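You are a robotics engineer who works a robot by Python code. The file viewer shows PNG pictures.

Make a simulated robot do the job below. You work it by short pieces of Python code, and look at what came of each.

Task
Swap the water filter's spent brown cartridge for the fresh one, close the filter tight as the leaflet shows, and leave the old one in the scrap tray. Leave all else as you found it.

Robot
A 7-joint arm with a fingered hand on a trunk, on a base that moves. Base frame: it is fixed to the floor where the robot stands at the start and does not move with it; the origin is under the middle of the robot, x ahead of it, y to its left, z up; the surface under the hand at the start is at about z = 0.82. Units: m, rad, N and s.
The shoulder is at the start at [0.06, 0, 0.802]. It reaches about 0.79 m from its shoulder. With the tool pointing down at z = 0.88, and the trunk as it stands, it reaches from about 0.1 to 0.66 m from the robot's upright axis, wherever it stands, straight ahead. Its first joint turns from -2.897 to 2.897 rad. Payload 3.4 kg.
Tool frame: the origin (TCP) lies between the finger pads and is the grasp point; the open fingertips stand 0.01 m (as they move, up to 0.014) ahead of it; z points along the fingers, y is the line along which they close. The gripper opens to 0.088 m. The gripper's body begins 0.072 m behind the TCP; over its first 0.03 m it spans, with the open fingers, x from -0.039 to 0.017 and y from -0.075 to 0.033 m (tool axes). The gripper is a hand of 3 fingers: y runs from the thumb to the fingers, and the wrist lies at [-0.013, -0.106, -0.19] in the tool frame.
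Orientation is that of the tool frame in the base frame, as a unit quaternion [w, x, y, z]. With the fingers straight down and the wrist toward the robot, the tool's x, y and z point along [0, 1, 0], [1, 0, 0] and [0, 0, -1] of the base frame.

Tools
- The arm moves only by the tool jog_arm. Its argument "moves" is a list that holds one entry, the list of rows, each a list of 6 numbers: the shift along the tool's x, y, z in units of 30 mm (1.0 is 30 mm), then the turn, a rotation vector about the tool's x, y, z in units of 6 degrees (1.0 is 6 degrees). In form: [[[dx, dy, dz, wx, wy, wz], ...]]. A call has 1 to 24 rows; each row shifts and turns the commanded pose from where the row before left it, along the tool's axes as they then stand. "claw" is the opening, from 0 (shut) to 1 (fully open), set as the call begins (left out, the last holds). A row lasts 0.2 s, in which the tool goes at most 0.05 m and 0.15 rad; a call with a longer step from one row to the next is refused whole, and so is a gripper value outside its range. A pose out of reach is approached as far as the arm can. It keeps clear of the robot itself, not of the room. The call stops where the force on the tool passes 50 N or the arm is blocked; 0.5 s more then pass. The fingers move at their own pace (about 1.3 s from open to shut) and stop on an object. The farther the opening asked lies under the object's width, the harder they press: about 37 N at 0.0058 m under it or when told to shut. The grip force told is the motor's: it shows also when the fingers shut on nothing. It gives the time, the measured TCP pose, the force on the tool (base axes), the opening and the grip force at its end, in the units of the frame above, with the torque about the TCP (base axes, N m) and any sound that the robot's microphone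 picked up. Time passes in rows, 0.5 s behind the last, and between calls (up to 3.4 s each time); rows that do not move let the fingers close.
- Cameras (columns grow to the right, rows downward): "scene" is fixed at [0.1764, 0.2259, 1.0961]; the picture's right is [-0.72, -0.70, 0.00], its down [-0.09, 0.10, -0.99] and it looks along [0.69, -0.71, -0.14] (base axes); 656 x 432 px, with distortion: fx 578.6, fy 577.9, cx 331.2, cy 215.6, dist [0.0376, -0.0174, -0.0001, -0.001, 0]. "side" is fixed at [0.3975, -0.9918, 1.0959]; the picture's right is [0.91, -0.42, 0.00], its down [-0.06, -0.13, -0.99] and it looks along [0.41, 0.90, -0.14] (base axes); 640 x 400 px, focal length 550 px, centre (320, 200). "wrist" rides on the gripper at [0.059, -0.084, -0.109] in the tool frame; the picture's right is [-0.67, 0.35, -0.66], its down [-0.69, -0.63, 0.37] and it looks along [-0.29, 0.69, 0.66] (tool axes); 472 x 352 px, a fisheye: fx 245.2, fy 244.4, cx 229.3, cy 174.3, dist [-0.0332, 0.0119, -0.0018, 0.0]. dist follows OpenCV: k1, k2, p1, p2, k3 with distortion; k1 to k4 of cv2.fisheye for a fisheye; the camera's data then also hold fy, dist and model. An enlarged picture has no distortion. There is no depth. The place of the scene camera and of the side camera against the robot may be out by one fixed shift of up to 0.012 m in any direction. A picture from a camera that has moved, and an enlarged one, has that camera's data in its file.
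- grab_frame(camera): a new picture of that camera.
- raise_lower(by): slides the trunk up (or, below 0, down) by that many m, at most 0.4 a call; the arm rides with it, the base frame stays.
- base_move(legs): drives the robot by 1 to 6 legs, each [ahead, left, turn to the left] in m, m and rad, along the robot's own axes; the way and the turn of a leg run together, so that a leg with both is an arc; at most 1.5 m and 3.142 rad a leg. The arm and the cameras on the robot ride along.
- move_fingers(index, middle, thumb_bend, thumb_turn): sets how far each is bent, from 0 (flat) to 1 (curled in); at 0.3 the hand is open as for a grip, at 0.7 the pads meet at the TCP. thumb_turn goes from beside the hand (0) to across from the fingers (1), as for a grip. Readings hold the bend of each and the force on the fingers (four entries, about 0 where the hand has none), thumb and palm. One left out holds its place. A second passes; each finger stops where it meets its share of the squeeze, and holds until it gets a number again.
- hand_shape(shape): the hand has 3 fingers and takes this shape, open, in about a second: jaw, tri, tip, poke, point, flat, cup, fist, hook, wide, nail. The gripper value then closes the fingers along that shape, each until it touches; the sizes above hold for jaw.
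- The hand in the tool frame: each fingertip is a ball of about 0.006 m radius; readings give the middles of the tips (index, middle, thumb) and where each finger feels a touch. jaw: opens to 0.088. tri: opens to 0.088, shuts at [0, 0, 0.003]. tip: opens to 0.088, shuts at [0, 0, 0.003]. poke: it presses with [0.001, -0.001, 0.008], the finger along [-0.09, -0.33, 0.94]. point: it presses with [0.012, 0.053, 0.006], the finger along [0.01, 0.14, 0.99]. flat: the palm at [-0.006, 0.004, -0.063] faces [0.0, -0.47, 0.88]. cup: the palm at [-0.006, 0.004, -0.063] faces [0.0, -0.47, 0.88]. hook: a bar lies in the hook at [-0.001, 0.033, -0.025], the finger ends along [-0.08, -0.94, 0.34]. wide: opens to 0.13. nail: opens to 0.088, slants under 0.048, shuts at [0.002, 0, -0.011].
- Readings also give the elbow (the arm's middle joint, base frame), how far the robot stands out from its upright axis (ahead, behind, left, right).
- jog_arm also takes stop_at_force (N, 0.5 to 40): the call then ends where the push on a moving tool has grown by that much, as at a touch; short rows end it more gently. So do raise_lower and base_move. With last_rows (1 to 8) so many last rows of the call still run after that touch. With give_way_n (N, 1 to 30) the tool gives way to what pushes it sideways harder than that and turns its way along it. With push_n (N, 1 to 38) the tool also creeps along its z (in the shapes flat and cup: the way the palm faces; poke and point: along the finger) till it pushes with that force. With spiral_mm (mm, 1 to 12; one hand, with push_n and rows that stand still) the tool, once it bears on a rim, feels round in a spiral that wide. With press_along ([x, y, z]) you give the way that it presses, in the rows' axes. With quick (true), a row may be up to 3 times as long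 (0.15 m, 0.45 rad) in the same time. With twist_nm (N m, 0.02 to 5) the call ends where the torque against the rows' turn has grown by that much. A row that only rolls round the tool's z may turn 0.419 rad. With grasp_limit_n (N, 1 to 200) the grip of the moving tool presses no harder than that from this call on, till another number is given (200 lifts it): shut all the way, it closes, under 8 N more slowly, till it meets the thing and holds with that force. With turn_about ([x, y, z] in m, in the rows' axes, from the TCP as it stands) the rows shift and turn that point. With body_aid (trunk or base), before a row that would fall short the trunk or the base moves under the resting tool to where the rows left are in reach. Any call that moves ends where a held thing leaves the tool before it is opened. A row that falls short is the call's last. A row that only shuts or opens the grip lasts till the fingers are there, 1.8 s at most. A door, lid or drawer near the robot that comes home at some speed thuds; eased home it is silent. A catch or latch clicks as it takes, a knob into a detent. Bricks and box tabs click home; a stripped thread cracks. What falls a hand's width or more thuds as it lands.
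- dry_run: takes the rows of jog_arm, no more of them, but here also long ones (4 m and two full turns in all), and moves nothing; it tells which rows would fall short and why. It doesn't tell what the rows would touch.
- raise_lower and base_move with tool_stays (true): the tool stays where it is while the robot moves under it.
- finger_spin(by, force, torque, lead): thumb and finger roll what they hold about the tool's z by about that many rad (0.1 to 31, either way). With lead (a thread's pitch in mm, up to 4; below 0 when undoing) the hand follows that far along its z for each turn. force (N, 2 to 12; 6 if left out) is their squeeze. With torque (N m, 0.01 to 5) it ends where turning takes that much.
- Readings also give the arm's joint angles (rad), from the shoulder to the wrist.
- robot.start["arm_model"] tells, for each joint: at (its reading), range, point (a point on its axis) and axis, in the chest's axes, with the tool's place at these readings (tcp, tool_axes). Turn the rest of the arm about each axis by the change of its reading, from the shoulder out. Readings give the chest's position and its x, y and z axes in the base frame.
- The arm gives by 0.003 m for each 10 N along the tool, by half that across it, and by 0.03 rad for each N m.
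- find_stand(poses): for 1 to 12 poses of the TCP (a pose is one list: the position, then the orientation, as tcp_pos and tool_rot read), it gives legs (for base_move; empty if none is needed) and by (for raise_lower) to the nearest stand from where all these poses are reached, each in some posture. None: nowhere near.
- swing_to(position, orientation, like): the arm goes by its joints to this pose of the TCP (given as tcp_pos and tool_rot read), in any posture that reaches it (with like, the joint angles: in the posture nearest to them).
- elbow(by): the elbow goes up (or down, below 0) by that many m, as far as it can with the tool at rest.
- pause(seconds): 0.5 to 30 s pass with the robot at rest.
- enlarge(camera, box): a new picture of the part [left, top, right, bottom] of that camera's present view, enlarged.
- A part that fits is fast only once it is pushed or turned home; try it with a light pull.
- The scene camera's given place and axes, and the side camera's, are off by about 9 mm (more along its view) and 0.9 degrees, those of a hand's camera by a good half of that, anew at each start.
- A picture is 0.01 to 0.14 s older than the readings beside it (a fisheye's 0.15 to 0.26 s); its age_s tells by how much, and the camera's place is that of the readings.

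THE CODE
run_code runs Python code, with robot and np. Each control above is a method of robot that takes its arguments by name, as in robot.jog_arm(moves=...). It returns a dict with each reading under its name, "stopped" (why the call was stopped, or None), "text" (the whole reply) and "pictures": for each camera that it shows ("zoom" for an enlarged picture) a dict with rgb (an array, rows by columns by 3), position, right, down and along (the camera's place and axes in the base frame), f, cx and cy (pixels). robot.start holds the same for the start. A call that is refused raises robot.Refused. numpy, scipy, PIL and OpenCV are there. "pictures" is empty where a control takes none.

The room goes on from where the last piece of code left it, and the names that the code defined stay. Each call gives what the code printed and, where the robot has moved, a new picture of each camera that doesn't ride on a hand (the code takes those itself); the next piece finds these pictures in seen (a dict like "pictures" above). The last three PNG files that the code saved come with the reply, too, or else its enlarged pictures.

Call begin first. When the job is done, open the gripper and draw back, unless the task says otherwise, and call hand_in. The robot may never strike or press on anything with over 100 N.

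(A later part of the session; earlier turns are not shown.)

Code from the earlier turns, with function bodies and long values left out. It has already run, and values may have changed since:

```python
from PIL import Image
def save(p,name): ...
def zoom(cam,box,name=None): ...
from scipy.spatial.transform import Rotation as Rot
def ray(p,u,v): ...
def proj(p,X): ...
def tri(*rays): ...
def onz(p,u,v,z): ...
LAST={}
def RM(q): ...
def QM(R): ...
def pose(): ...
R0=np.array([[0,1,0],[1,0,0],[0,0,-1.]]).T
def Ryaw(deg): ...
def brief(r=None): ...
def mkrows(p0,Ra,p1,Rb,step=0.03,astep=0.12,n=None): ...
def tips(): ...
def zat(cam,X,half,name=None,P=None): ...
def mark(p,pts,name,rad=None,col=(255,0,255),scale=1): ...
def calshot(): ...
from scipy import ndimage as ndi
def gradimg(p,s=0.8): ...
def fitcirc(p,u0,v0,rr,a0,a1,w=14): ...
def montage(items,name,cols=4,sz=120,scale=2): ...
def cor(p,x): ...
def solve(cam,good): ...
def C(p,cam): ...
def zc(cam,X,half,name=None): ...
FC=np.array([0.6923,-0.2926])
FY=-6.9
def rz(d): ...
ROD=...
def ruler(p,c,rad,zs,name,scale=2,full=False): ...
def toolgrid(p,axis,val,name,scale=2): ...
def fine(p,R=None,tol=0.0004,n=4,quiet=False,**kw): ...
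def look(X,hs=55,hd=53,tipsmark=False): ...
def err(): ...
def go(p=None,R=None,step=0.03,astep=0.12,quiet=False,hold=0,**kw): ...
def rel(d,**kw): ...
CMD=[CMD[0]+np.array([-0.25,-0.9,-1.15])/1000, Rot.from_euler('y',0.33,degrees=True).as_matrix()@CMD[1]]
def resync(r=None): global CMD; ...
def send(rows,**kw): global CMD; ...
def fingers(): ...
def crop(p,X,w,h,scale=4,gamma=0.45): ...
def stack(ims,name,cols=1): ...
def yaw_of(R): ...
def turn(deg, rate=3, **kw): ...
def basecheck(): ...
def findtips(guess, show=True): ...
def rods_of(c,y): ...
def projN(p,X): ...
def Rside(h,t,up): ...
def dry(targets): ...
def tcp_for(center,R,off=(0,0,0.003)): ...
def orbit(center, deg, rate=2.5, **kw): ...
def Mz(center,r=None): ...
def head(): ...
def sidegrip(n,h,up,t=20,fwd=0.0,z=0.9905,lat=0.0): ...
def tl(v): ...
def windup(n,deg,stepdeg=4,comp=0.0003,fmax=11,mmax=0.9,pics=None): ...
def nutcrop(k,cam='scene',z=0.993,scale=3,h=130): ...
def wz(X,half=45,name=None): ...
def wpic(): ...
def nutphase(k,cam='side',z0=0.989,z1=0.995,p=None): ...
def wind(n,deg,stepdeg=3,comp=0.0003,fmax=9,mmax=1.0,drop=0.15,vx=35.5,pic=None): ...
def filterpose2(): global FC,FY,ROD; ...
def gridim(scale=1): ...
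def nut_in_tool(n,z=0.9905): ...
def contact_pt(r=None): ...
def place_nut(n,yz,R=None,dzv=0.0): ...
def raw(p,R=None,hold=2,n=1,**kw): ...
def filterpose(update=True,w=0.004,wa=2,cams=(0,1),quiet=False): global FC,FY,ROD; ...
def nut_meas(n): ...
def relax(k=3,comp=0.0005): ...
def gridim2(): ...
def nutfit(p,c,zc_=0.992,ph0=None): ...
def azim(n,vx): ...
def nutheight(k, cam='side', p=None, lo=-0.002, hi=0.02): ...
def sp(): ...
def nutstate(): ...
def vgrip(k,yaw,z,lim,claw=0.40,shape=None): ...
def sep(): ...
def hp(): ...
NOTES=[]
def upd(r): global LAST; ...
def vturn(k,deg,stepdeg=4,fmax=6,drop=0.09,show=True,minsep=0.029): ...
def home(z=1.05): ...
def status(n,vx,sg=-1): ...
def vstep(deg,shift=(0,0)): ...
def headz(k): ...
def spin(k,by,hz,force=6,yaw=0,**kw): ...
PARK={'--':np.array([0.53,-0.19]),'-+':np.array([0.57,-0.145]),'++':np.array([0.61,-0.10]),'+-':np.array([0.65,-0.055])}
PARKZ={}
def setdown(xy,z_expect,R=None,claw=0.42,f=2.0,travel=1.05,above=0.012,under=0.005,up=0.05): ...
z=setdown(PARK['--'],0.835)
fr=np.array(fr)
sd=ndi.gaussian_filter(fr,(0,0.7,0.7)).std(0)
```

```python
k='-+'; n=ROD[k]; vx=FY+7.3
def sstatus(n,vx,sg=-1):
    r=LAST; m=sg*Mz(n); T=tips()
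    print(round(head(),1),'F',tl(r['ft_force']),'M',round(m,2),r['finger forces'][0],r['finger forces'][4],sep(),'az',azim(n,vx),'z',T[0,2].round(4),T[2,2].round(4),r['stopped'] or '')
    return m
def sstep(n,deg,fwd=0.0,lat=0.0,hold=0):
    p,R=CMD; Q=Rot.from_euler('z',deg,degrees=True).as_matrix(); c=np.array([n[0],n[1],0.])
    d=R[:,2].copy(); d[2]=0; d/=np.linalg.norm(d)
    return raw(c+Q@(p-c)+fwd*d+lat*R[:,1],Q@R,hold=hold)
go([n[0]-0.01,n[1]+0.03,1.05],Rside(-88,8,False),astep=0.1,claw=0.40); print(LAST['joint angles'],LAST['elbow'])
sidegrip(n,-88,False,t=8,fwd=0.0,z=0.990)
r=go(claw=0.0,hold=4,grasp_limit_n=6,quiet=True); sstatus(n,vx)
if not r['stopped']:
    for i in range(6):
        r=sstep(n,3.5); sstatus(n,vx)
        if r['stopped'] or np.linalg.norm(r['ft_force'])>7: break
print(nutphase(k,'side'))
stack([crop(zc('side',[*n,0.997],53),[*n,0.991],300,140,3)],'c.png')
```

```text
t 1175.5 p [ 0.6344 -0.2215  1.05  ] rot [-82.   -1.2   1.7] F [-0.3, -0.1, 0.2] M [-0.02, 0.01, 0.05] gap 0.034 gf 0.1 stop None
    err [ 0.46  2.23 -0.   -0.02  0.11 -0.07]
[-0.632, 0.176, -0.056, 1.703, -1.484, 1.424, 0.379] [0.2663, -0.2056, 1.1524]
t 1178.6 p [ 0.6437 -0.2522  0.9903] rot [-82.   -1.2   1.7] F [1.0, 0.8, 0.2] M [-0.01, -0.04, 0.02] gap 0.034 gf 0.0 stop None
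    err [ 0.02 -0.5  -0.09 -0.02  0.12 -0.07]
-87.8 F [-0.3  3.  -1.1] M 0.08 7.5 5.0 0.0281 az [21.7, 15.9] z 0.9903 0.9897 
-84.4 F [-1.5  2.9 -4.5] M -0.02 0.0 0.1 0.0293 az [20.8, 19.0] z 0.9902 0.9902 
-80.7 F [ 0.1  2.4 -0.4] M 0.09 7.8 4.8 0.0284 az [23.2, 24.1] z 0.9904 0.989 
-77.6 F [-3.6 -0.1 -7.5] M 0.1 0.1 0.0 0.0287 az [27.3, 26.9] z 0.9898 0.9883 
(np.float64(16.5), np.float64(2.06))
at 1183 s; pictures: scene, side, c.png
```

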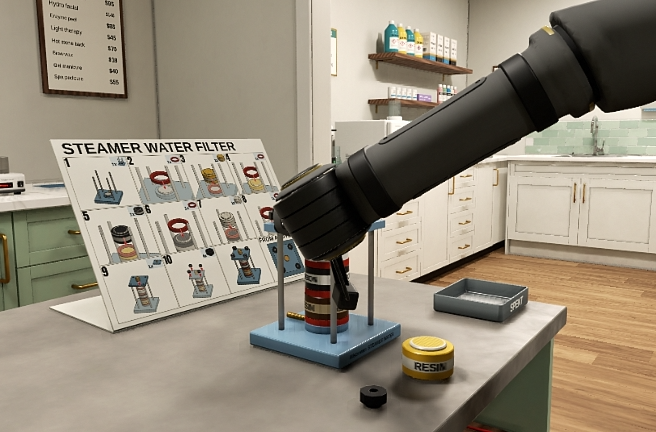

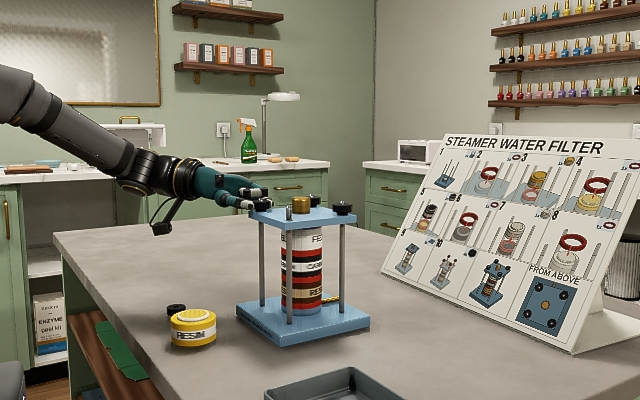

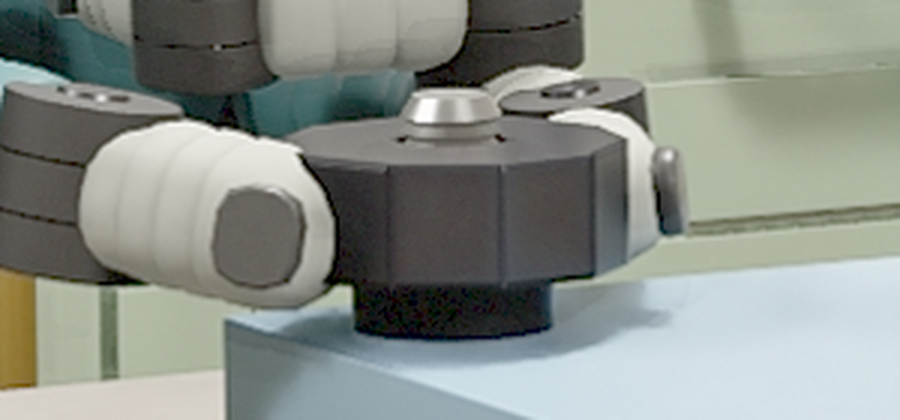

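```python
import inspect
A,B=look([*ROD['-+'],0.99],55,53,True)
w=wz([*ROD['-+'],0.99],60,'w.png')
```

```text
at 1183 s; pictures: a.png, b.png, w.png
```

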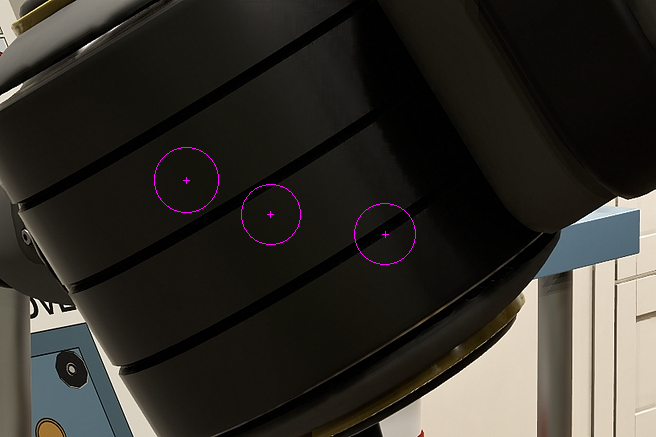

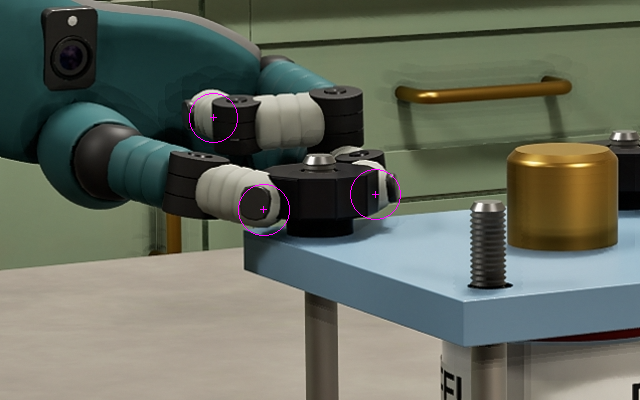

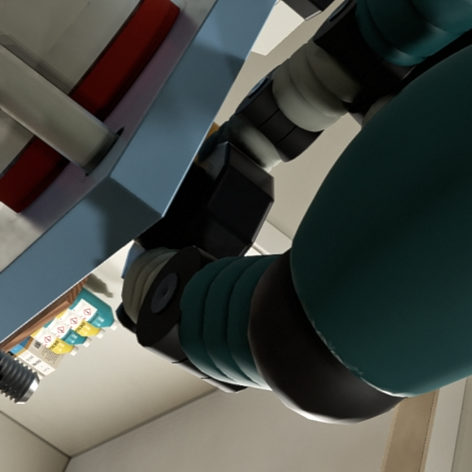

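```python
k='-+'; n=ROD[k]; vx=FY+7.3
r=go(claw=0.0,hold=4,grasp_limit_n=12,quiet=True); sstatus(n,vx); print(r.get('mean force'), [x for x in r.keys()])
for i in range(8):
    r=sstep(n,3,hold=2); sstatus(n,vx); mf=r.get('mean force'); print('    mean',mf,'ph',nutphase(k,'side'))
    if r['stopped'] or (mf is not None and np.linalg.norm(mf[:2])>9): break
A,B=look([*ROD['-+'],0.99],55,53,True)
```

```text
-77.4 F [-2.9 -3.  -5.6] M 0.05 0.0 0.0 0.0271 az [19.8, 23.1] z 0.9842 0.99 
[-1.52, 3.79, 2.03] ['stopped', 'text', 'time_s', 'tcp_pos', 'tool_rot', 'ft_force', 'mean force', 'moment', 'finger_gap', 'finger_force', 'shape', 'bend', 'finger forces', 'fingertips', 'joint angles', 'elbow', "joints allow a turn about the tool's z of", 'trunk travel left (down, up)', 'robot x, y, heading', 'stands out', 'chest position', 'chest axes', 'stops so far', 'pictures']
-74.4 F [ 2.  -6.5 -8.5] M -0.27 0.1 0.0 0.0266 az [19.5, 29.6] z 0.9856 0.988 
    mean [-3.65, 6.9, -1.05] ph (np.float64(20.0), np.float64(2.6))
-71.0 F [  1.8  -5.6 -12.4] M -0.01 0.3 0.0 0.0244 az [33.5, 21.4] z 0.9846 0.9867 
    mean [-6.99, 8.0, -0.9] ph (np.float64(24.0), np.float64(2.54))
at 1186 s; pictures: scene, side, a.png, b.png
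```

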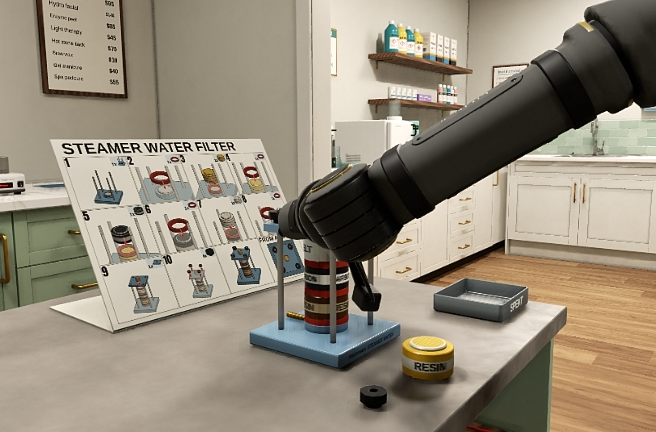

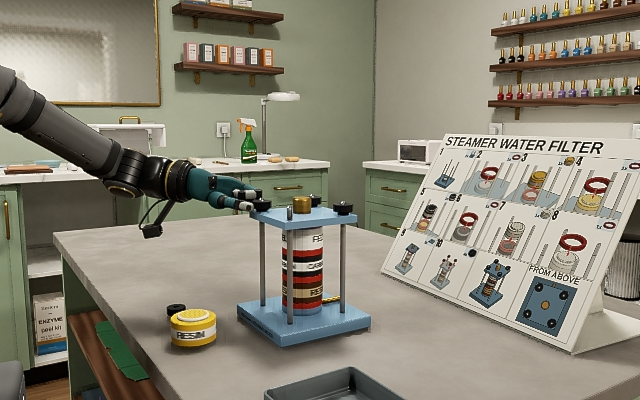

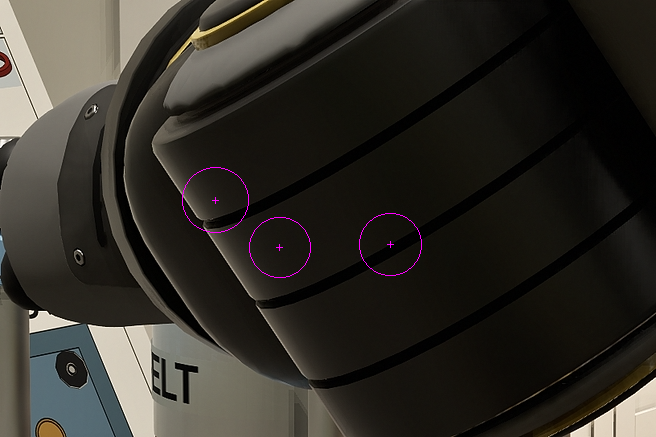

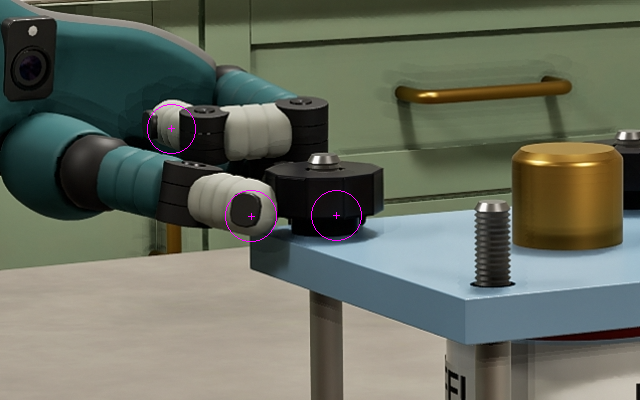

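```python
r=go(claw=0.42,hold=3,quiet=True); resync(); print(r['ft_force'])
go(CMD[0]+[0,0,0.04],step=0.01,quiet=True); home()
filterpose(); nutstate()
A,B=look([*FC,0.99],75,70)
```

```text
[-17.8, 7.6, 5.9]
   !! ['out of reach, approached as far as the arm can: row 1']
filter [ 0.6959 -0.2875] 3.25 score 84.57 shift mm [5.22 3.42]
-- phase rel 24.3 31.3 [(1.0209, 1.0221), (1.0006, 1.0077)]
-+ phase rel 12.8 11.8 [(0.9857, 0.9958), (0.986, 0.9959)]
+- phase rel 5.3  [(0.986, 0.996), (0.9862, 0.9963)]
++ phase rel 4.3 5.3 [(1.0261, 1.0273), (0.9863, 0.9962)]
at 1200 s; pictures: scene, side, a.png, b.png
```

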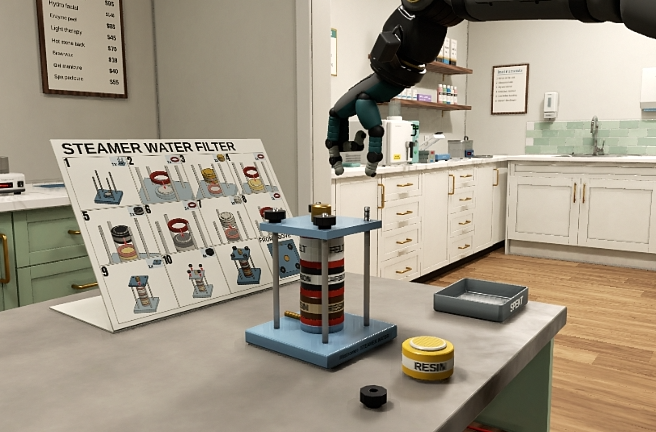

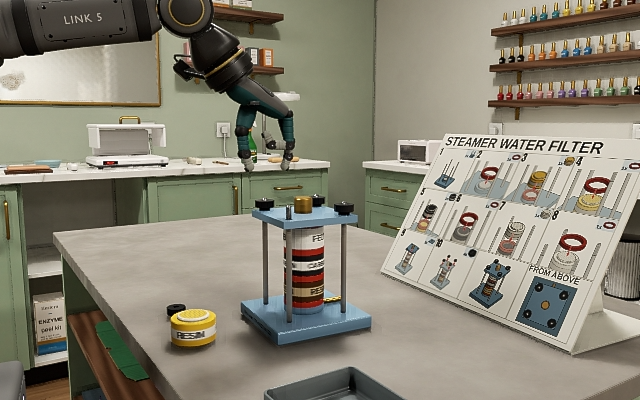

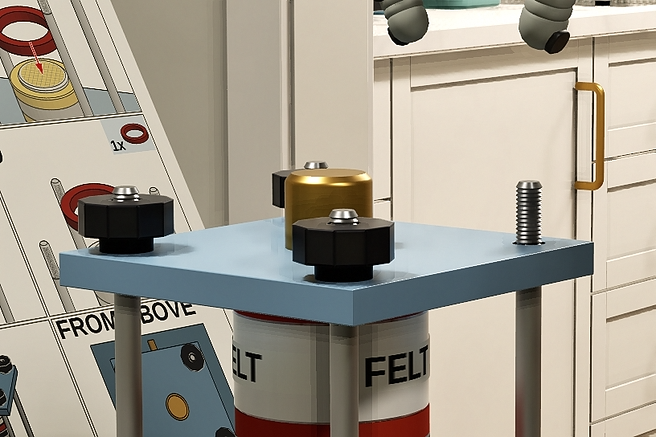

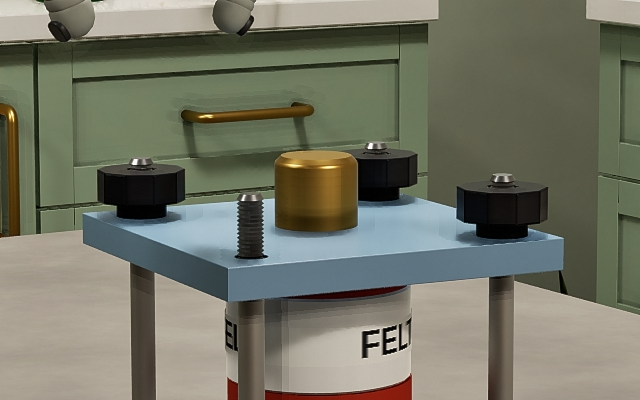

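```python
filterpose(); filterpose(w=0.002,wa=1); nutstate()
print(FC,FY)
import pprint
print(NOTES[-8:])
im=stack([nutcrop('-+'),nutcrop('++')]) if False else None
a=nutcrop('-+'); b=nutcrop('++'); print(type(a)); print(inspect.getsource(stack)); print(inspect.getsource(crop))
```

```text
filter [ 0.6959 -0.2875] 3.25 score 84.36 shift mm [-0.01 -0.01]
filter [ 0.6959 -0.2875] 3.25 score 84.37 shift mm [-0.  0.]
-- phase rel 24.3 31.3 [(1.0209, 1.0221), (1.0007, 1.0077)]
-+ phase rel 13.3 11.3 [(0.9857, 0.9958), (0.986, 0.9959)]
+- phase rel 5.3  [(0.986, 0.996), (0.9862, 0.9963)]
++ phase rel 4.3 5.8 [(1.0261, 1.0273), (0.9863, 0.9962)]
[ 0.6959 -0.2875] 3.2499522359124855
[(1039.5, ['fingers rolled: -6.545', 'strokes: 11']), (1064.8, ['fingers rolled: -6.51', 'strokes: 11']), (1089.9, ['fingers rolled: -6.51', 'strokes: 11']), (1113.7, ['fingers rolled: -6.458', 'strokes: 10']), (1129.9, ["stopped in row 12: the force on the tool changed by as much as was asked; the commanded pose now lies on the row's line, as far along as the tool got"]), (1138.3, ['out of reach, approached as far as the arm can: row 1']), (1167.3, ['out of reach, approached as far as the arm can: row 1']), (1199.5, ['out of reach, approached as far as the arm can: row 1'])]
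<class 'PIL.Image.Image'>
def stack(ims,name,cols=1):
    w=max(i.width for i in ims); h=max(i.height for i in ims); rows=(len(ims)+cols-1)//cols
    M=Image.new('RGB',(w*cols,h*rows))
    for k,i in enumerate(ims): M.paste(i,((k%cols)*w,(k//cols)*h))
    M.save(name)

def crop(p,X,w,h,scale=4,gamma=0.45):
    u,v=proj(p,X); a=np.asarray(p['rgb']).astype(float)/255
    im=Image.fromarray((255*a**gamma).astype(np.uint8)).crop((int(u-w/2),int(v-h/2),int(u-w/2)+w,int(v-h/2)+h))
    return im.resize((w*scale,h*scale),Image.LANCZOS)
at 1200 s; pictures: 1273_zoom.png, 1274_zoom.png, 1275_zoom.png
```

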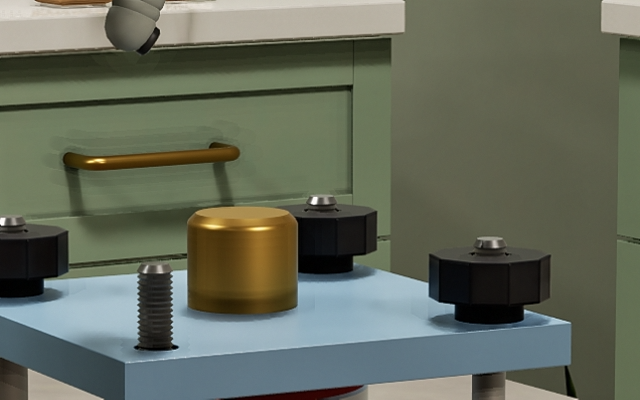

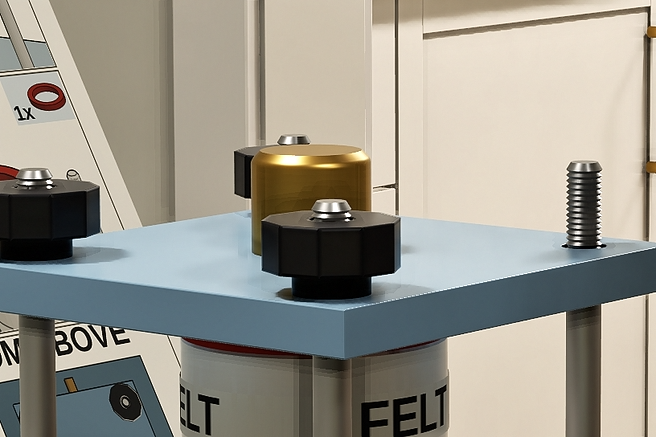

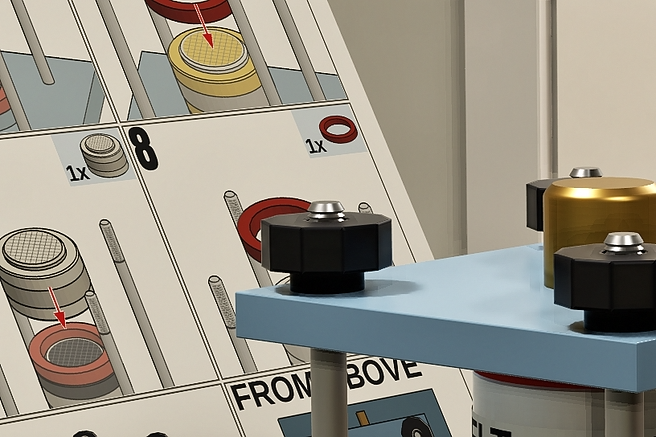

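```python
k='-+'; n=ROD[k]
ok=vgrip(k,-15,0.9935,7); print(sep(), nutphase(k,'side'), nutphase(k,'scene'))
if ok:
    for i in range(6):
        r=vstep(5); status(n,FY+12.3); print('   ph',nutphase(k,'side')[0],nutphase(k,'scene')[0])
        if r['stopped'] or np.linalg.norm(r['ft_force'][:2])>7: break
A,B=look([*n,0.99],55,53,True)
```

```text
grip 0.0054 [0.0, 0.0, 0.0, 0.0, 0.0, 0.0] [-8.3  1.2 -4.6] -0.15 None
0.0268 (np.float64(16.0), np.float64(1.97)) (np.float64(14.0), np.float64(2.3))
-10.9 off [ 0.  -5.8] F [-5.7  2.8 -1.5] M 0.0 9.7 6.0 0.0273 az [29.1, 0.0] x 0.0017 -0.001 
   ph 16.0 13.5
-5.8 off [ 0.3 -6.1] F [-12.5  -1.7 -11.6] M 0.32 0.0 0.0 0.0271 az [32.6, 3.3] x 0.0017 -0.0002 
   ph 17.0 12.5
at 1207 s; pictures: scene, side, a.png, b.png
```

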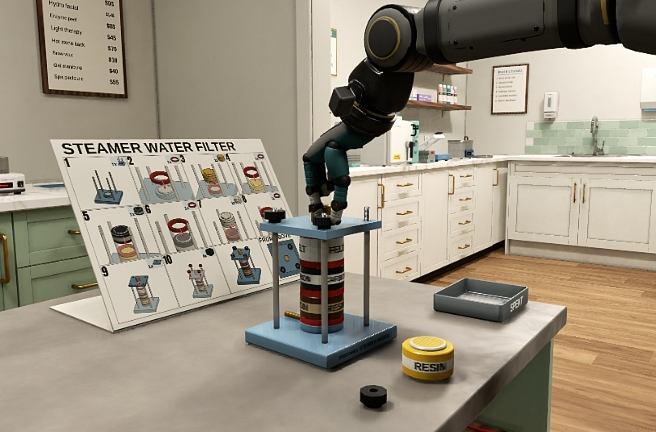

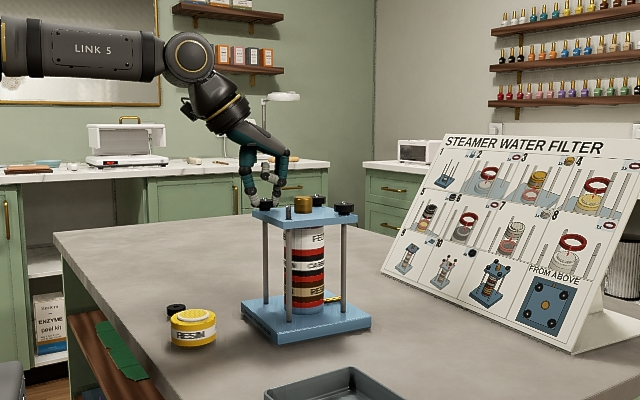

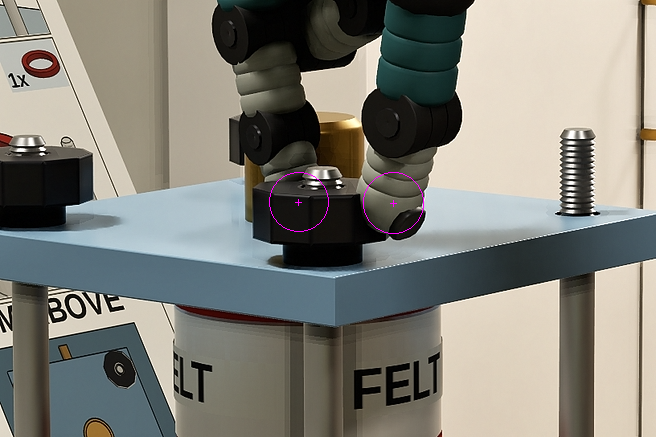

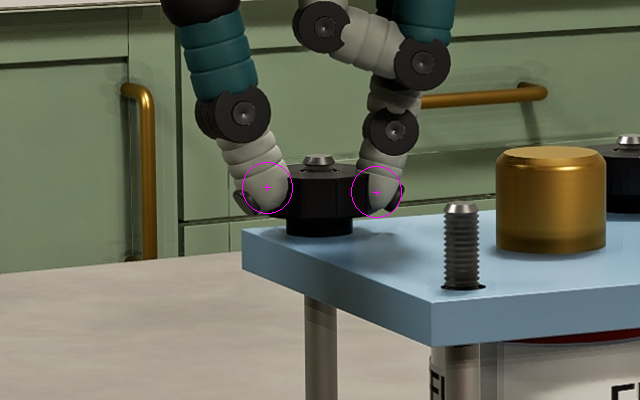

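```python
r=go(claw=0.42,hold=3,quiet=True); resync(); print(r['ft_force'], pose()[0][:2]-n)
go(CMD[0]+[0,0,0.02],step=0.01,quiet=True)
filterpose(); n=ROD[k]
print('ph',nutphase(k,'side'),nutphase(k,'scene'))
go([*n,1.012],Ryaw(0),quiet=True,hold=1)
r=spin(k,-1.0,0.991); print(r['ft_force'],pose()[0][:2]-n)
print('ph',nutphase(k,'side'),nutphase(k,'scene'))
A,B=look([*n,0.99],55,53,True)
```

```text
[0.0, -1.0, 0.0] [ 0.0002 -0.0072]
filter [ 0.6961 -0.2873] 2.79 score 85.66 shift mm [0.18 0.2 ]
ph (np.float64(17.0), np.float64(2.8)) (np.float64(15.5), np.float64(2.98))
   !! ['fingers rolled: -0.75', 'strokes: 2', 'stopped: it turns too hard, or the strokes slip, at about 0.21 N m']
[0.0, 0.3, -0.8] [-0.0004  0.0017]
ph (np.float64(17.0), np.float64(2.62)) (np.float64(15.5), np.float64(2.07))
at 1220 s; pictures: scene, side, a.png, b.png
```

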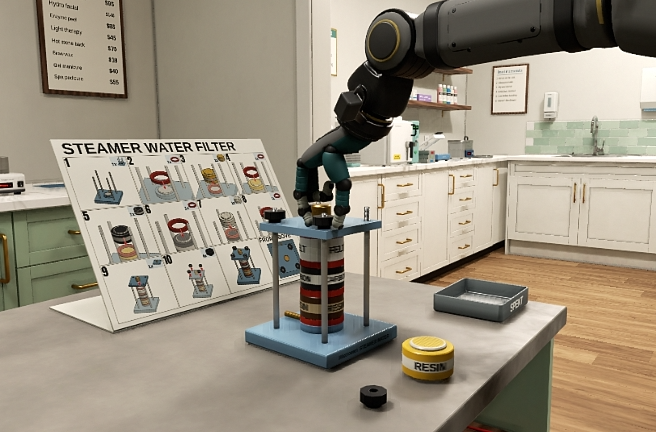

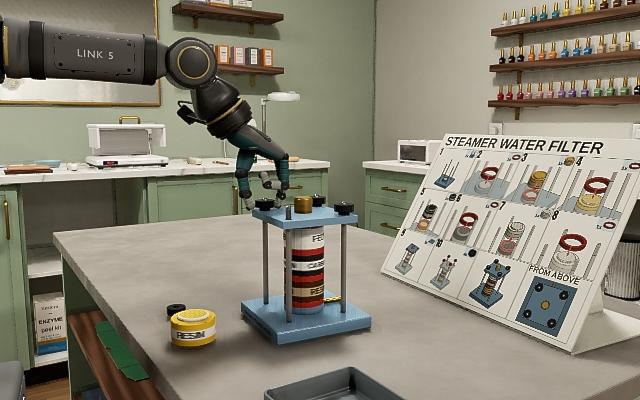

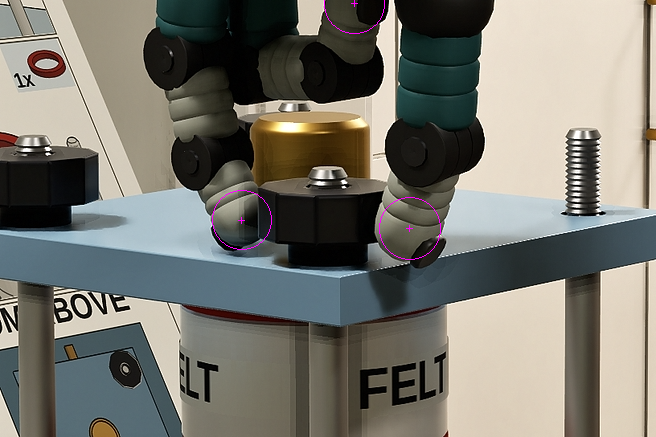

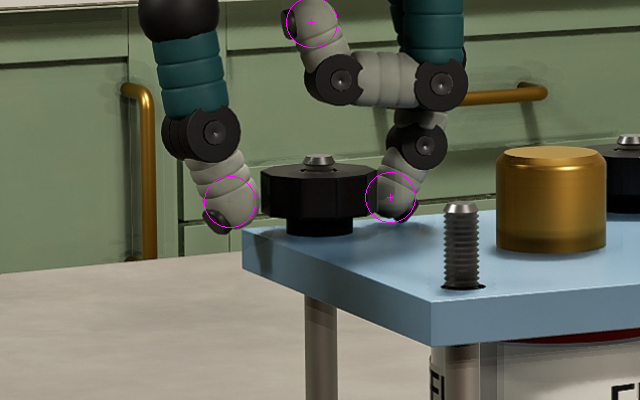

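```python
go(claw=0.42,hold=2,quiet=True); go([*CMD[0][:2],1.035],step=0.015,quiet=True)
k='++'; n=ROD[k]
ph0=(nutphase(k,'side'),nutphase(k,'scene')); print(ph0)
go([*n,1.035],Ryaw(-30),quiet=True,hold=1); print(pose()[0][:2]-n); resync()
go([*n,1.012],Ryaw(-30),quiet=True,hold=1); print(pose()[0][:2]-n, LAST['elbow'])
r=spin(k,-1.0,0.991,force=12,yaw=-30); print(r['ft_force'],pose()[0][:2]-n)
print('ph',nutphase(k,'side'),nutphase(k,'scene'))
A,B=look([*n,0.99],55,53,True)
```

```text
((np.float64(6.5), np.float64(2.3)), (np.float64(8.5), np.float64(3.19)))
[0.0006 0.    ]
[0.002  0.0002] [0.3372, -0.2077, 1.1219]
   !! ['fingers rolled: -0.646', 'strokes: 2', 'stopped: it turns too hard, or the strokes slip, at about 0.19 N m']
[0.1, 0.0, 0.3] [-0.0018  0.0015]
ph (np.float64(8.0), np.float64(2.18)) (np.float64(7.0), np.float64(1.55))
at 1233 s; pictures: scene, side, a.png, b.png
```

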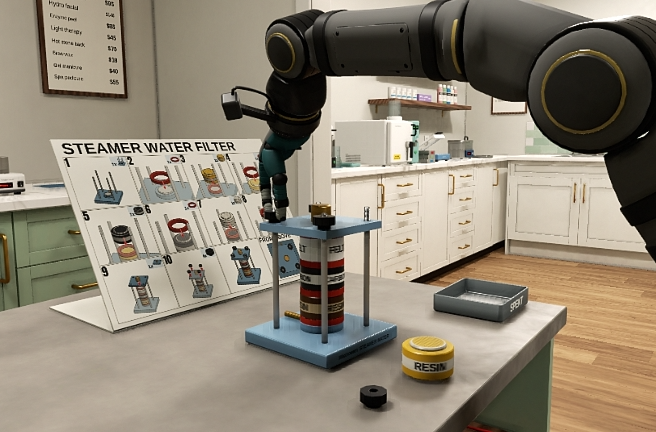

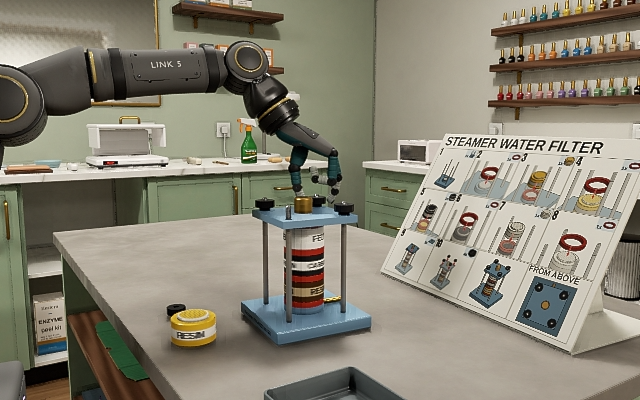

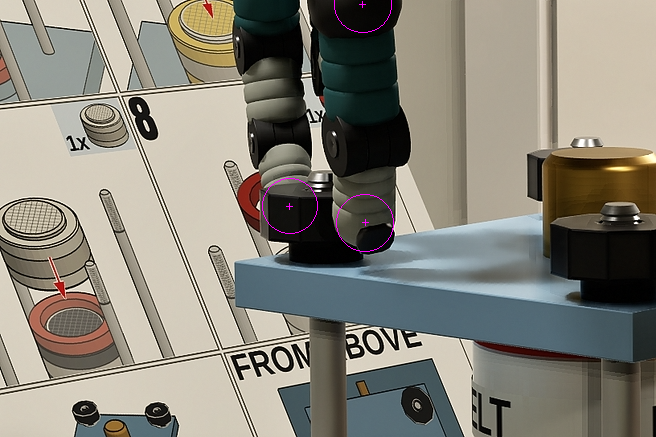

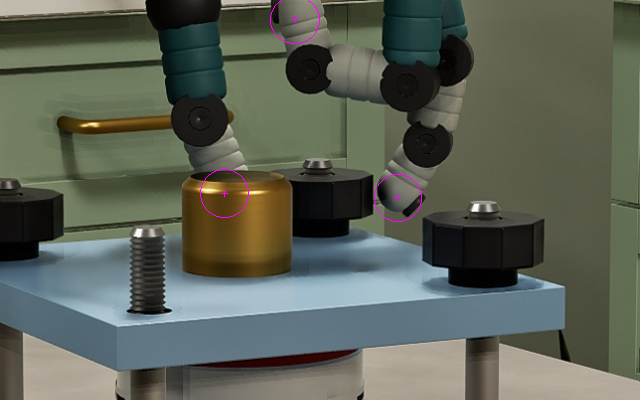

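```python
def centre(p,R,tol=0.0007,n=4):
    # closed loop on measured pose (averaged)
    for i in range(n):
        ps=[]
        for j in range(2):
            raw(CMD[0],CMD[1],hold=0); ps.append(pose()[0])
        pm=np.mean(ps,0); Rm=pose()[1]; e=np.array(p)-pm
        CMD[0]=pm; CMD[1]=Rm
        if np.linalg.norm(e)<tol and Rot.from_matrix(R@Rm.T).magnitude()<0.015: break
        raw(np.array(p,float),R,hold=1)
    return e
def probe(k,yaw,lim,z=0.9935,reads=4):
    n=ROD[k]; R=Ryaw(yaw)
    if np.linalg.norm(CMD[0][:2]-n)>0.01:
        go([*CMD[0][:2],1.03],step=0.015,quiet=True,claw=0.42); go([*n,1.03],R,quiet=True)
    go([*n,z+0.016],R,quiet=True,claw=0.42,step=0.01); centre([*n,z+0.016],R)
    r=go([*n,z],R,stop_at_force=4,step=0.005,quiet=True); e=centre([*n,z],R); print(k,'err',(e*1000).round(1))
    r=go(claw=0.0,hold=3,grasp_limit_n=lim,quiet=True)
    for i in range(reads):
        r=raw(CMD[0],hold=0); print('  ',sep(),r['finger_gap'],r['finger_force'],r['finger forces'],tl(r['ft_force']),r['moment'][2],((pose()[0][:2]-n)*1000).round(1))
go(claw=0.42,hold=2,quiet=True); resync()
probe('++',-30,7); print(LAST['text'])
go(claw=0.42,hold=2,quiet=True); resync()
probe('-+',-15,7)
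A,B=look([*ROD['-+'],0.99],55,53,True)
```

```text
++ err [-0.1  0.6 -0.1]
   0.0342 0.0226 7.3 [7.0, 0.1, 0.0, 0.0, 7.4, 0.1] [ 1.1 -0.9 -0.4] 0.01 [1.  0.4]
   0.0342 0.0226 7.5 [6.9, 0.1, 0.0, 0.1, 7.5, 0.0] [-0.3 -0.4  0.1] -0.03 [1.  0.4]
   0.0342 0.0226 7.6 [6.9, 0.0, 0.0, 0.0, 7.3, 0.0] [ 1.4 -0.2 -0.3] -0.01 [1.  0.4]
   0.0342 0.0226 7.0 [6.9, 0.0, 0.0, 0.1, 7.4, 0.0] [ 0.3 -0.1  0.7] -0.04 [1.  0.4]
time_s: 1244.2
tcp_pos: [0.737, -0.2429, 0.9928]
tool_rot: [-0.001, 0.867, 0.498, 0.0]
ft_force: [0.1, 0.3, -0.7]
mean force: [0.26, 0.81, -0.37]
moment: [0.0, 0.02, -0.04]
finger_gap: 0.0226
finger_force: 7.0
shape: tip
bend: [0.6, 1.0, 0.59, 1.0]
finger forces: [6.9, 0.0, 0.0, 0.1, 7.4, 0.0]
fingertips: [[0.0003, 0.017, 0.0034], [-0.0068, -0.0018, -0.0485], [0.0006, -0.0172, 0.0025]]
touch: [[0.0004, 0.0126, 0.0027], -, [-0.0006, -0.0142, 0.0023]]
joint angles: [-0.426, 0.447, -0.476, 1.08, -0.143, 1.107, 0.597]
elbow: [0.3339, -0.2099, 1.1238]
joints allow a turn about the tool's z of: [0.524, -1.396]
trunk travel left (down, up): [-0.375, 0.215]
robot x, y, heading: [0.1436, -0.2521, -0.005]
stands out: [0.636, 0.279, 0.262, 0.262]
chest position: [0.1389, -0.2509, 0.9013]
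chest axes: [[1.0, -0.0041, 0.0001], [0.0041, 1.0, -0.0007], [-0.0001, 0.0007, 1.0]]
stops so far: 1, the hardest at 50 N
-+ err [ 1.  -1.2 -1.1]
   0.0298 0.016 6.8 [8.1, 0.0, 0.0, 0.0, 7.0, 0.0] [ 3.2  1.2 -1.4] -0.01 [ 2.3 -0.9]
   0.0298 0.016 6.8 [7.8, 0.1, 0.0, 0.1, 6.9, 0.1] [ 2.2  2.  -1. ] -0.02 [ 2.3 -0.9]
   0.0298 0.016 6.8 [8.0, 0.0, 0.0, 0.0, 7.0, 0.0] [ 2.6  0.7 -1.1] -0.06 [ 2.3 -0.9]
   0.0298 0.016 7.3 [8.0, 0.1, 0.0, 0.1, 7.0, 0.0] [ 2.9  1.7 -0. ] 0.01 [ 2.2 -0.9]
at 1263 s; pictures: scene, side, a.png, b.png
```

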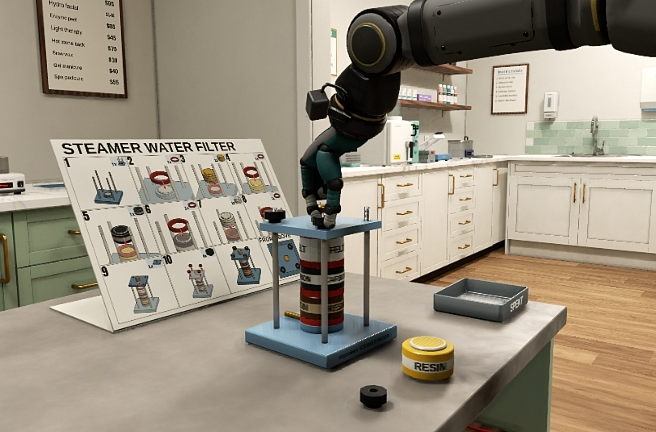

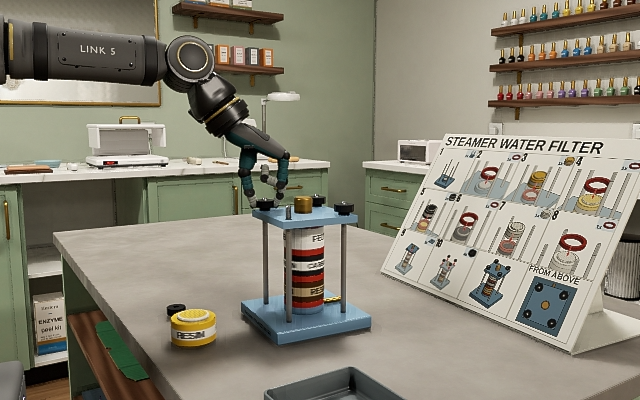

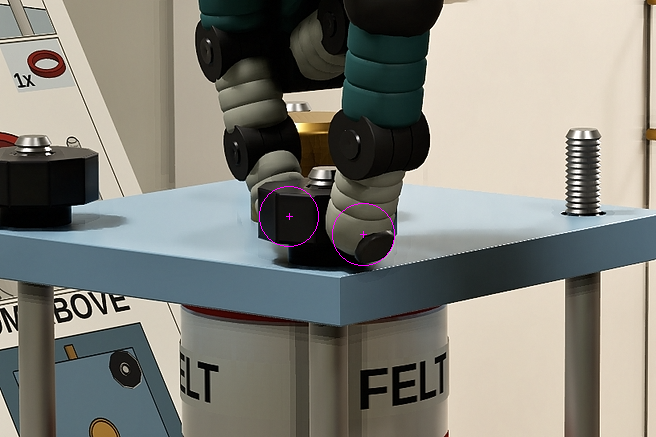

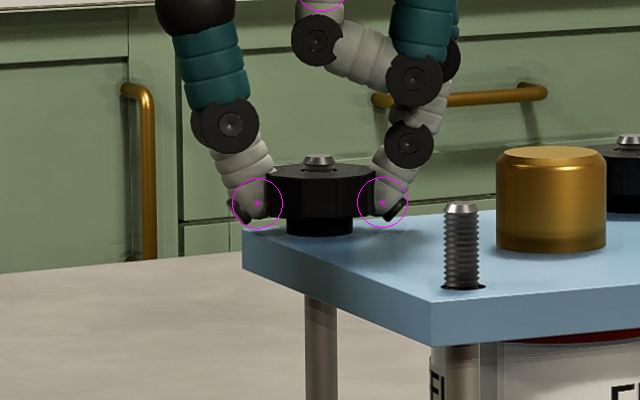

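```python
k='-+'; n=ROD[k]; print(LAST.get('touch'), LAST['fingertips'])
print('ph',nutphase(k,'side')[0],nutphase(k,'scene')[0])
for i in range(10):
    r=vstep(4); status(n,FY+13); print('   ph',nutphase(k,'side')[0], r.get('touch'))
    if r['stopped'] or np.linalg.norm(r['ft_force'][:2])>7: break
A,B=look([*n,0.99],55,53,True)
```

```text
[[0.0004, 0.0122, 0.003], None, [0.0009, -0.015, 0.0028]] [[0.0002, 0.0127, 0.0031], [-0.0066, -0.0019, -0.0495], [0.0009, -0.0171, 0.0031]]
ph 16.5 16.0
-11.3 off [ 2.2 -1.3] F [ 2.3  0.4 -0.4] M 0.04 7.6 7.7 0.0298 az [6.6, 6.6] x 0.0002 0.0014 
   ph 17.0 [[0.0002, 0.0114, 0.0026], None, [0.003, -0.0161, 0.0011]]
-7.5 off [ 1.7 -1.5] F [ 1.9  1.8 -0.6] M 0.04 7.2 8.4 0.0305 az [8.6, 7.1] x 0.0002 0.0028 
   ph 17.0 [[-0.0004, 0.0119, 0.0022], None, [0.003, -0.0147, 0.0023]]
-3.1 off [ 1.6 -1.6] F [ 1.9  0.3 -0.3] M 0.11 7.2 8.9 0.0302 az [10.8, 6.6] x -0.0002 0.0042 
   ph 17.0 [[0.0005, 0.012, 0.0028], None, [0.0028, -0.0147, 0.0035]]
1.0 off [ 1.9 -1.5] F [2.  0.4 0.1] M 0.14 6.5 6.8 0.0299 az [14.9, 16.4] x -0.0002 0.0027 
   ph 17.5 [[0.0001, 0.0119, 0.0032], None, [0.0028, -0.016, 0.0017]]
4.5 off [ 1.7 -1.8] F [ 1.  -0.1  0.3] M 0.14 7.0 7.3 0.0306 az [16.8, 24.7] x -0.0002 0.0019 
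   ph 16.5 [[0.0, 0.0121, 0.003], None, [0.0022, -0.0148, 0.0024]]
8.8 off [ 1.5 -1.4] F [ 0.1  0.6 -1.5] M 0.12 7.3 7.4 0.0291 az [22.4, 28.6] x 0.0 0.0017 
   ph 16.5 [[0.0001, 0.0123, 0.0036], None, [0.0028, -0.0148, 0.0025]]
12.8 off [ 1.4 -1.4] F [ 0.6 -1.2 -0.3] M 0.19 8.1 9.2 0.0291 az [26.1, 32.7] x 0.0 0.0017 
   ph 16.5 [[-0.0002, 0.0118, 0.0031], None, [0.0014, -0.0146, 0.0032]]
16.7 off [ 1.6 -1.7] F [ 1.1 -1.2  0.4] M 0.22 9.0 10.2 0.0282 az [28.3, 32.7] x 0.0 0.0031 
   ph 16.5 [[-0.0001, 0.012, 0.0031], None, [0.0013, -0.0146, 0.0023]]
21.1 off [1.6 0.9] F [3.1 0.4 0.3] M 0.14 6.3 8.9 0.0284 az [6.4, 32.0] x 0.0 0.002 
   ph 16.5 [[0.0004, 0.0114, 0.0048], None, [0.002, -0.015, 0.0024]]
24.9 off [1.4 1.4] F [ 4.6 -0.6 -0.4] M 0.14 6.3 10.7 0.0284 az [11.9, 34.1] x 0.0 0.002 
   ph 16.5 [[0.0004, 0.0125, 0.0036], None, [0.0022, -0.015, 0.0029]]
at 1271 s; pictures: scene, side, a.png, b.png
```

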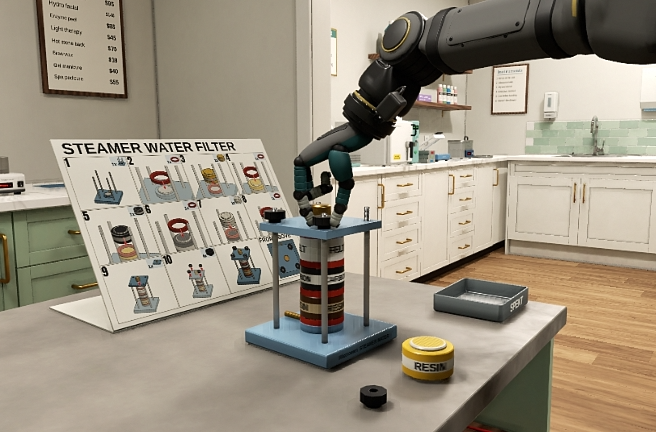

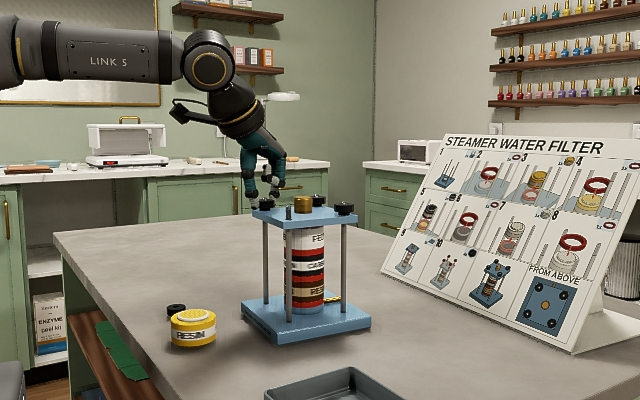

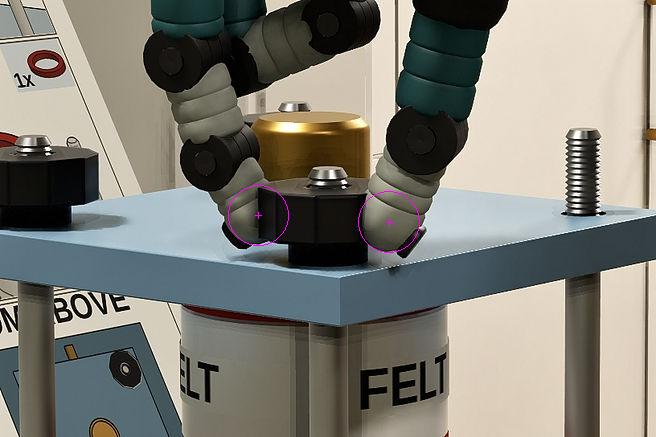

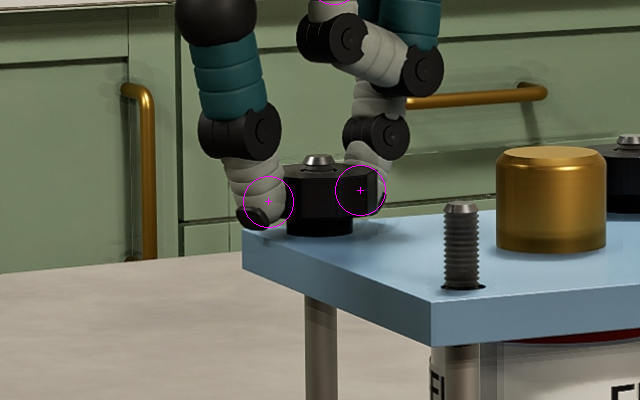

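```python
go(claw=0.42,hold=2,quiet=True); resync()
n=ROD[k]+np.array([0.0,0.0]); R=Ryaw(-25)
go([*n,0.9935],R,quiet=True,astep=0.1); e=centre([*n,0.9935],R); print(e)
def st():
    r=LAST; print(round(yaw_of(pose()[1]),1),'off',((pose()[0][:2]-n)*1000).round(1),'F',tl(r['ft_force']),'M',round(-Mz(n),2),r['finger forces'][:2],r['finger forces'][4],'y',r['fingertips'][0][1],r['fingertips'][2][1],'x',r['fingertips'][0][0],r['fingertips'][2][0],'az',azim(n,16.5),r['stopped'] or '')
for lim in (3,5,8,11,14):
    r=go(claw=0.0,hold=4 if lim==3 else 2,grasp_limit_n=lim,quiet=True); print(lim,end=' '); st()
    if min(r['finger forces'][0],r['finger forces'][4])<0.3*lim and lim>3: break
A,B=look([*n,0.99],55,53,True)
```

```text
[0.0003 0.0009 0.0003]
3 -25.0 off [ 0.6 -1. ] F [-6.   1.4 -4.5] M 0.21 [5.4, 0.0] 2.4 y 0.0138 -0.0149 x 0.0005 0.0008 az [30.1, 29.7] 
5 -25.3 off [ 0.3 -1.5] F [-4.3  2.  -3.1] M 0.07 [0.0, 0.1] 0.1 y 0.0138 -0.0157 x 0.0005 0.0012 az [27.5, 30.2]
at 1283 s; pictures: scene, side, a.png, b.png
```

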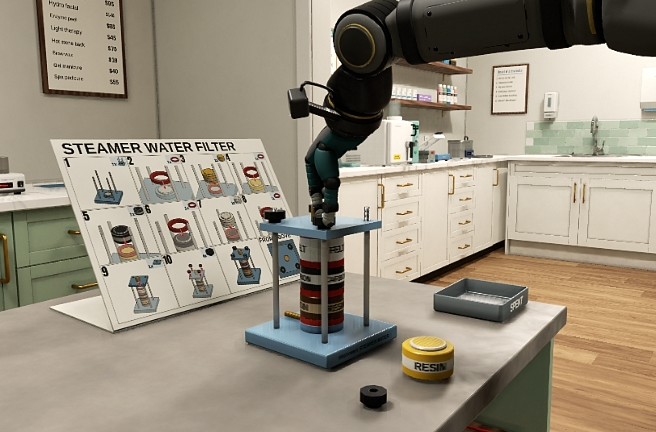

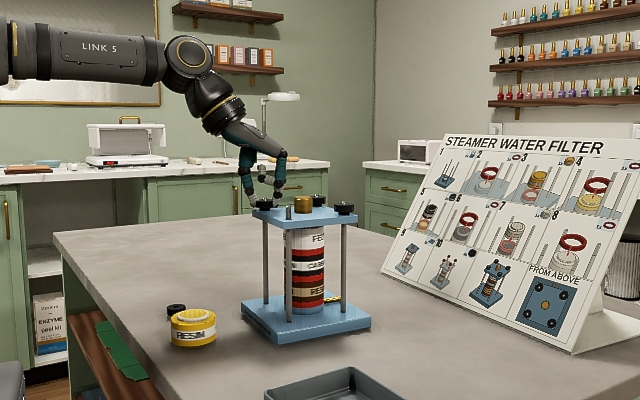

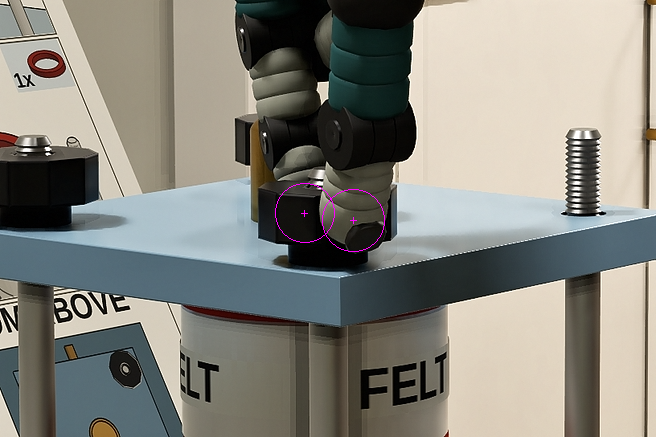

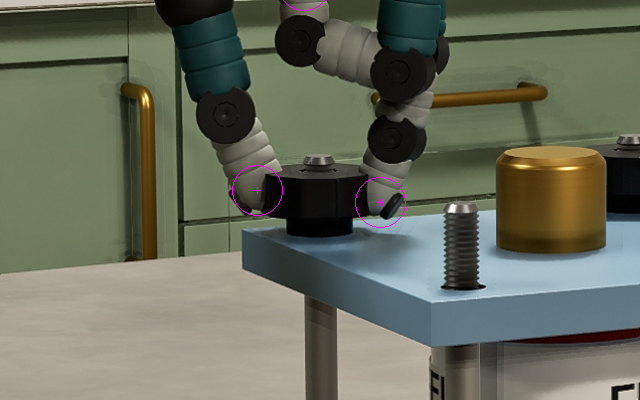

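```python
go(claw=0.42,hold=2,quiet=True); resync()
R=Ryaw(-3)
go([*n,0.9935],R,quiet=True,astep=0.1); e=centre([*n,0.9935],R); print(e)
for c in (0.34,0.32,0.30,0.28,0.26,0.24,0.22,0.20):
    r=go(claw=c,hold=3,grasp_limit_n=14,quiet=True); print(c,r['finger_gap'],r['finger_force'],sep(),end=' | '); st()
    if r['stopped'] or np.linalg.norm(r['ft_force'][:2])>7: break
print(r.get('touch'))
```

```text
[0.0002 0.0006 0.0002]
0.34 0.0284 0.1 0.0415 | -2.9 off [-0.2 -0.6] F [-0.6 -0.1  0.4] M 0.01 [0.0, 0.1] 0.0 y 0.0211 -0.0204 x 0.0003 -0.0003 az [15.8, 19.0] 
0.32 0.028 0.2 0.0404 | -2.9 off [-0.2 -0.6] F [ 0.2 -0.2  0.5] M 0.02 [0.0, 0.0] 0.0 y 0.02 -0.0204 x -0.001 -0.0003 az [12.1, 19.0] 
0.3 0.0269 0.0 0.0386 | -2.9 off [-0.1 -0.6] F [ 0.9 -0.2 -0.1] M 0.01 [0.0, 0.1] 0.0 y 0.0191 -0.0195 x 0.0 0.0002 az [14.9, 17.7] 
0.28 0.0227 1.3 0.0368 | -2.9 off [-0.3 -0.5] F [-0.8  0.6 -0.8] M -0.0 [0.1, 0.0] 0.1 y 0.0184 -0.0184 x -0.0004 0.0004 az [13.8, 16.8] 
0.26 0.0216 0.2 0.037 | -2.9 off [-0.2 -0.7] F [-0.8 -0.1 -0.6] M -0.03 [0.1, 0.0] 0.0 y 0.0186 -0.0184 x 0.0013 0.0004 az [18.5, 17.4] 
0.24 0.0216 0.1 0.0375 | -2.9 off [-0.2 -0.7] F [-0.1  0.8 -0.2] M -0.01 [0.2, 0.0] 0.1 y 0.0186 -0.0188 x 0.0013 -0.0002 az [18.5, 19.2] 
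0.22 0.0197 2.4 0.0301 | -2.9 off [-0.4 -0.6] F [-0.5  0.2 -0.5] M -0.04 [2.5, 0.0] 2.2 y 0.0149 -0.0151 x 0.0012 0.0002 az [19.0, 18.0] 
0.2 0.0178 7.5 0.0293 | -3.1 off [-0.8 -0.2] F [-3.9  0.3 -5.9] M 0.07 [0.0, 0.1] 0.0 y 0.0147 -0.0146 x 0.0004 0.0004 az [17.2, 15.7] 
None
at 1299 s; pictures: scene, side
```

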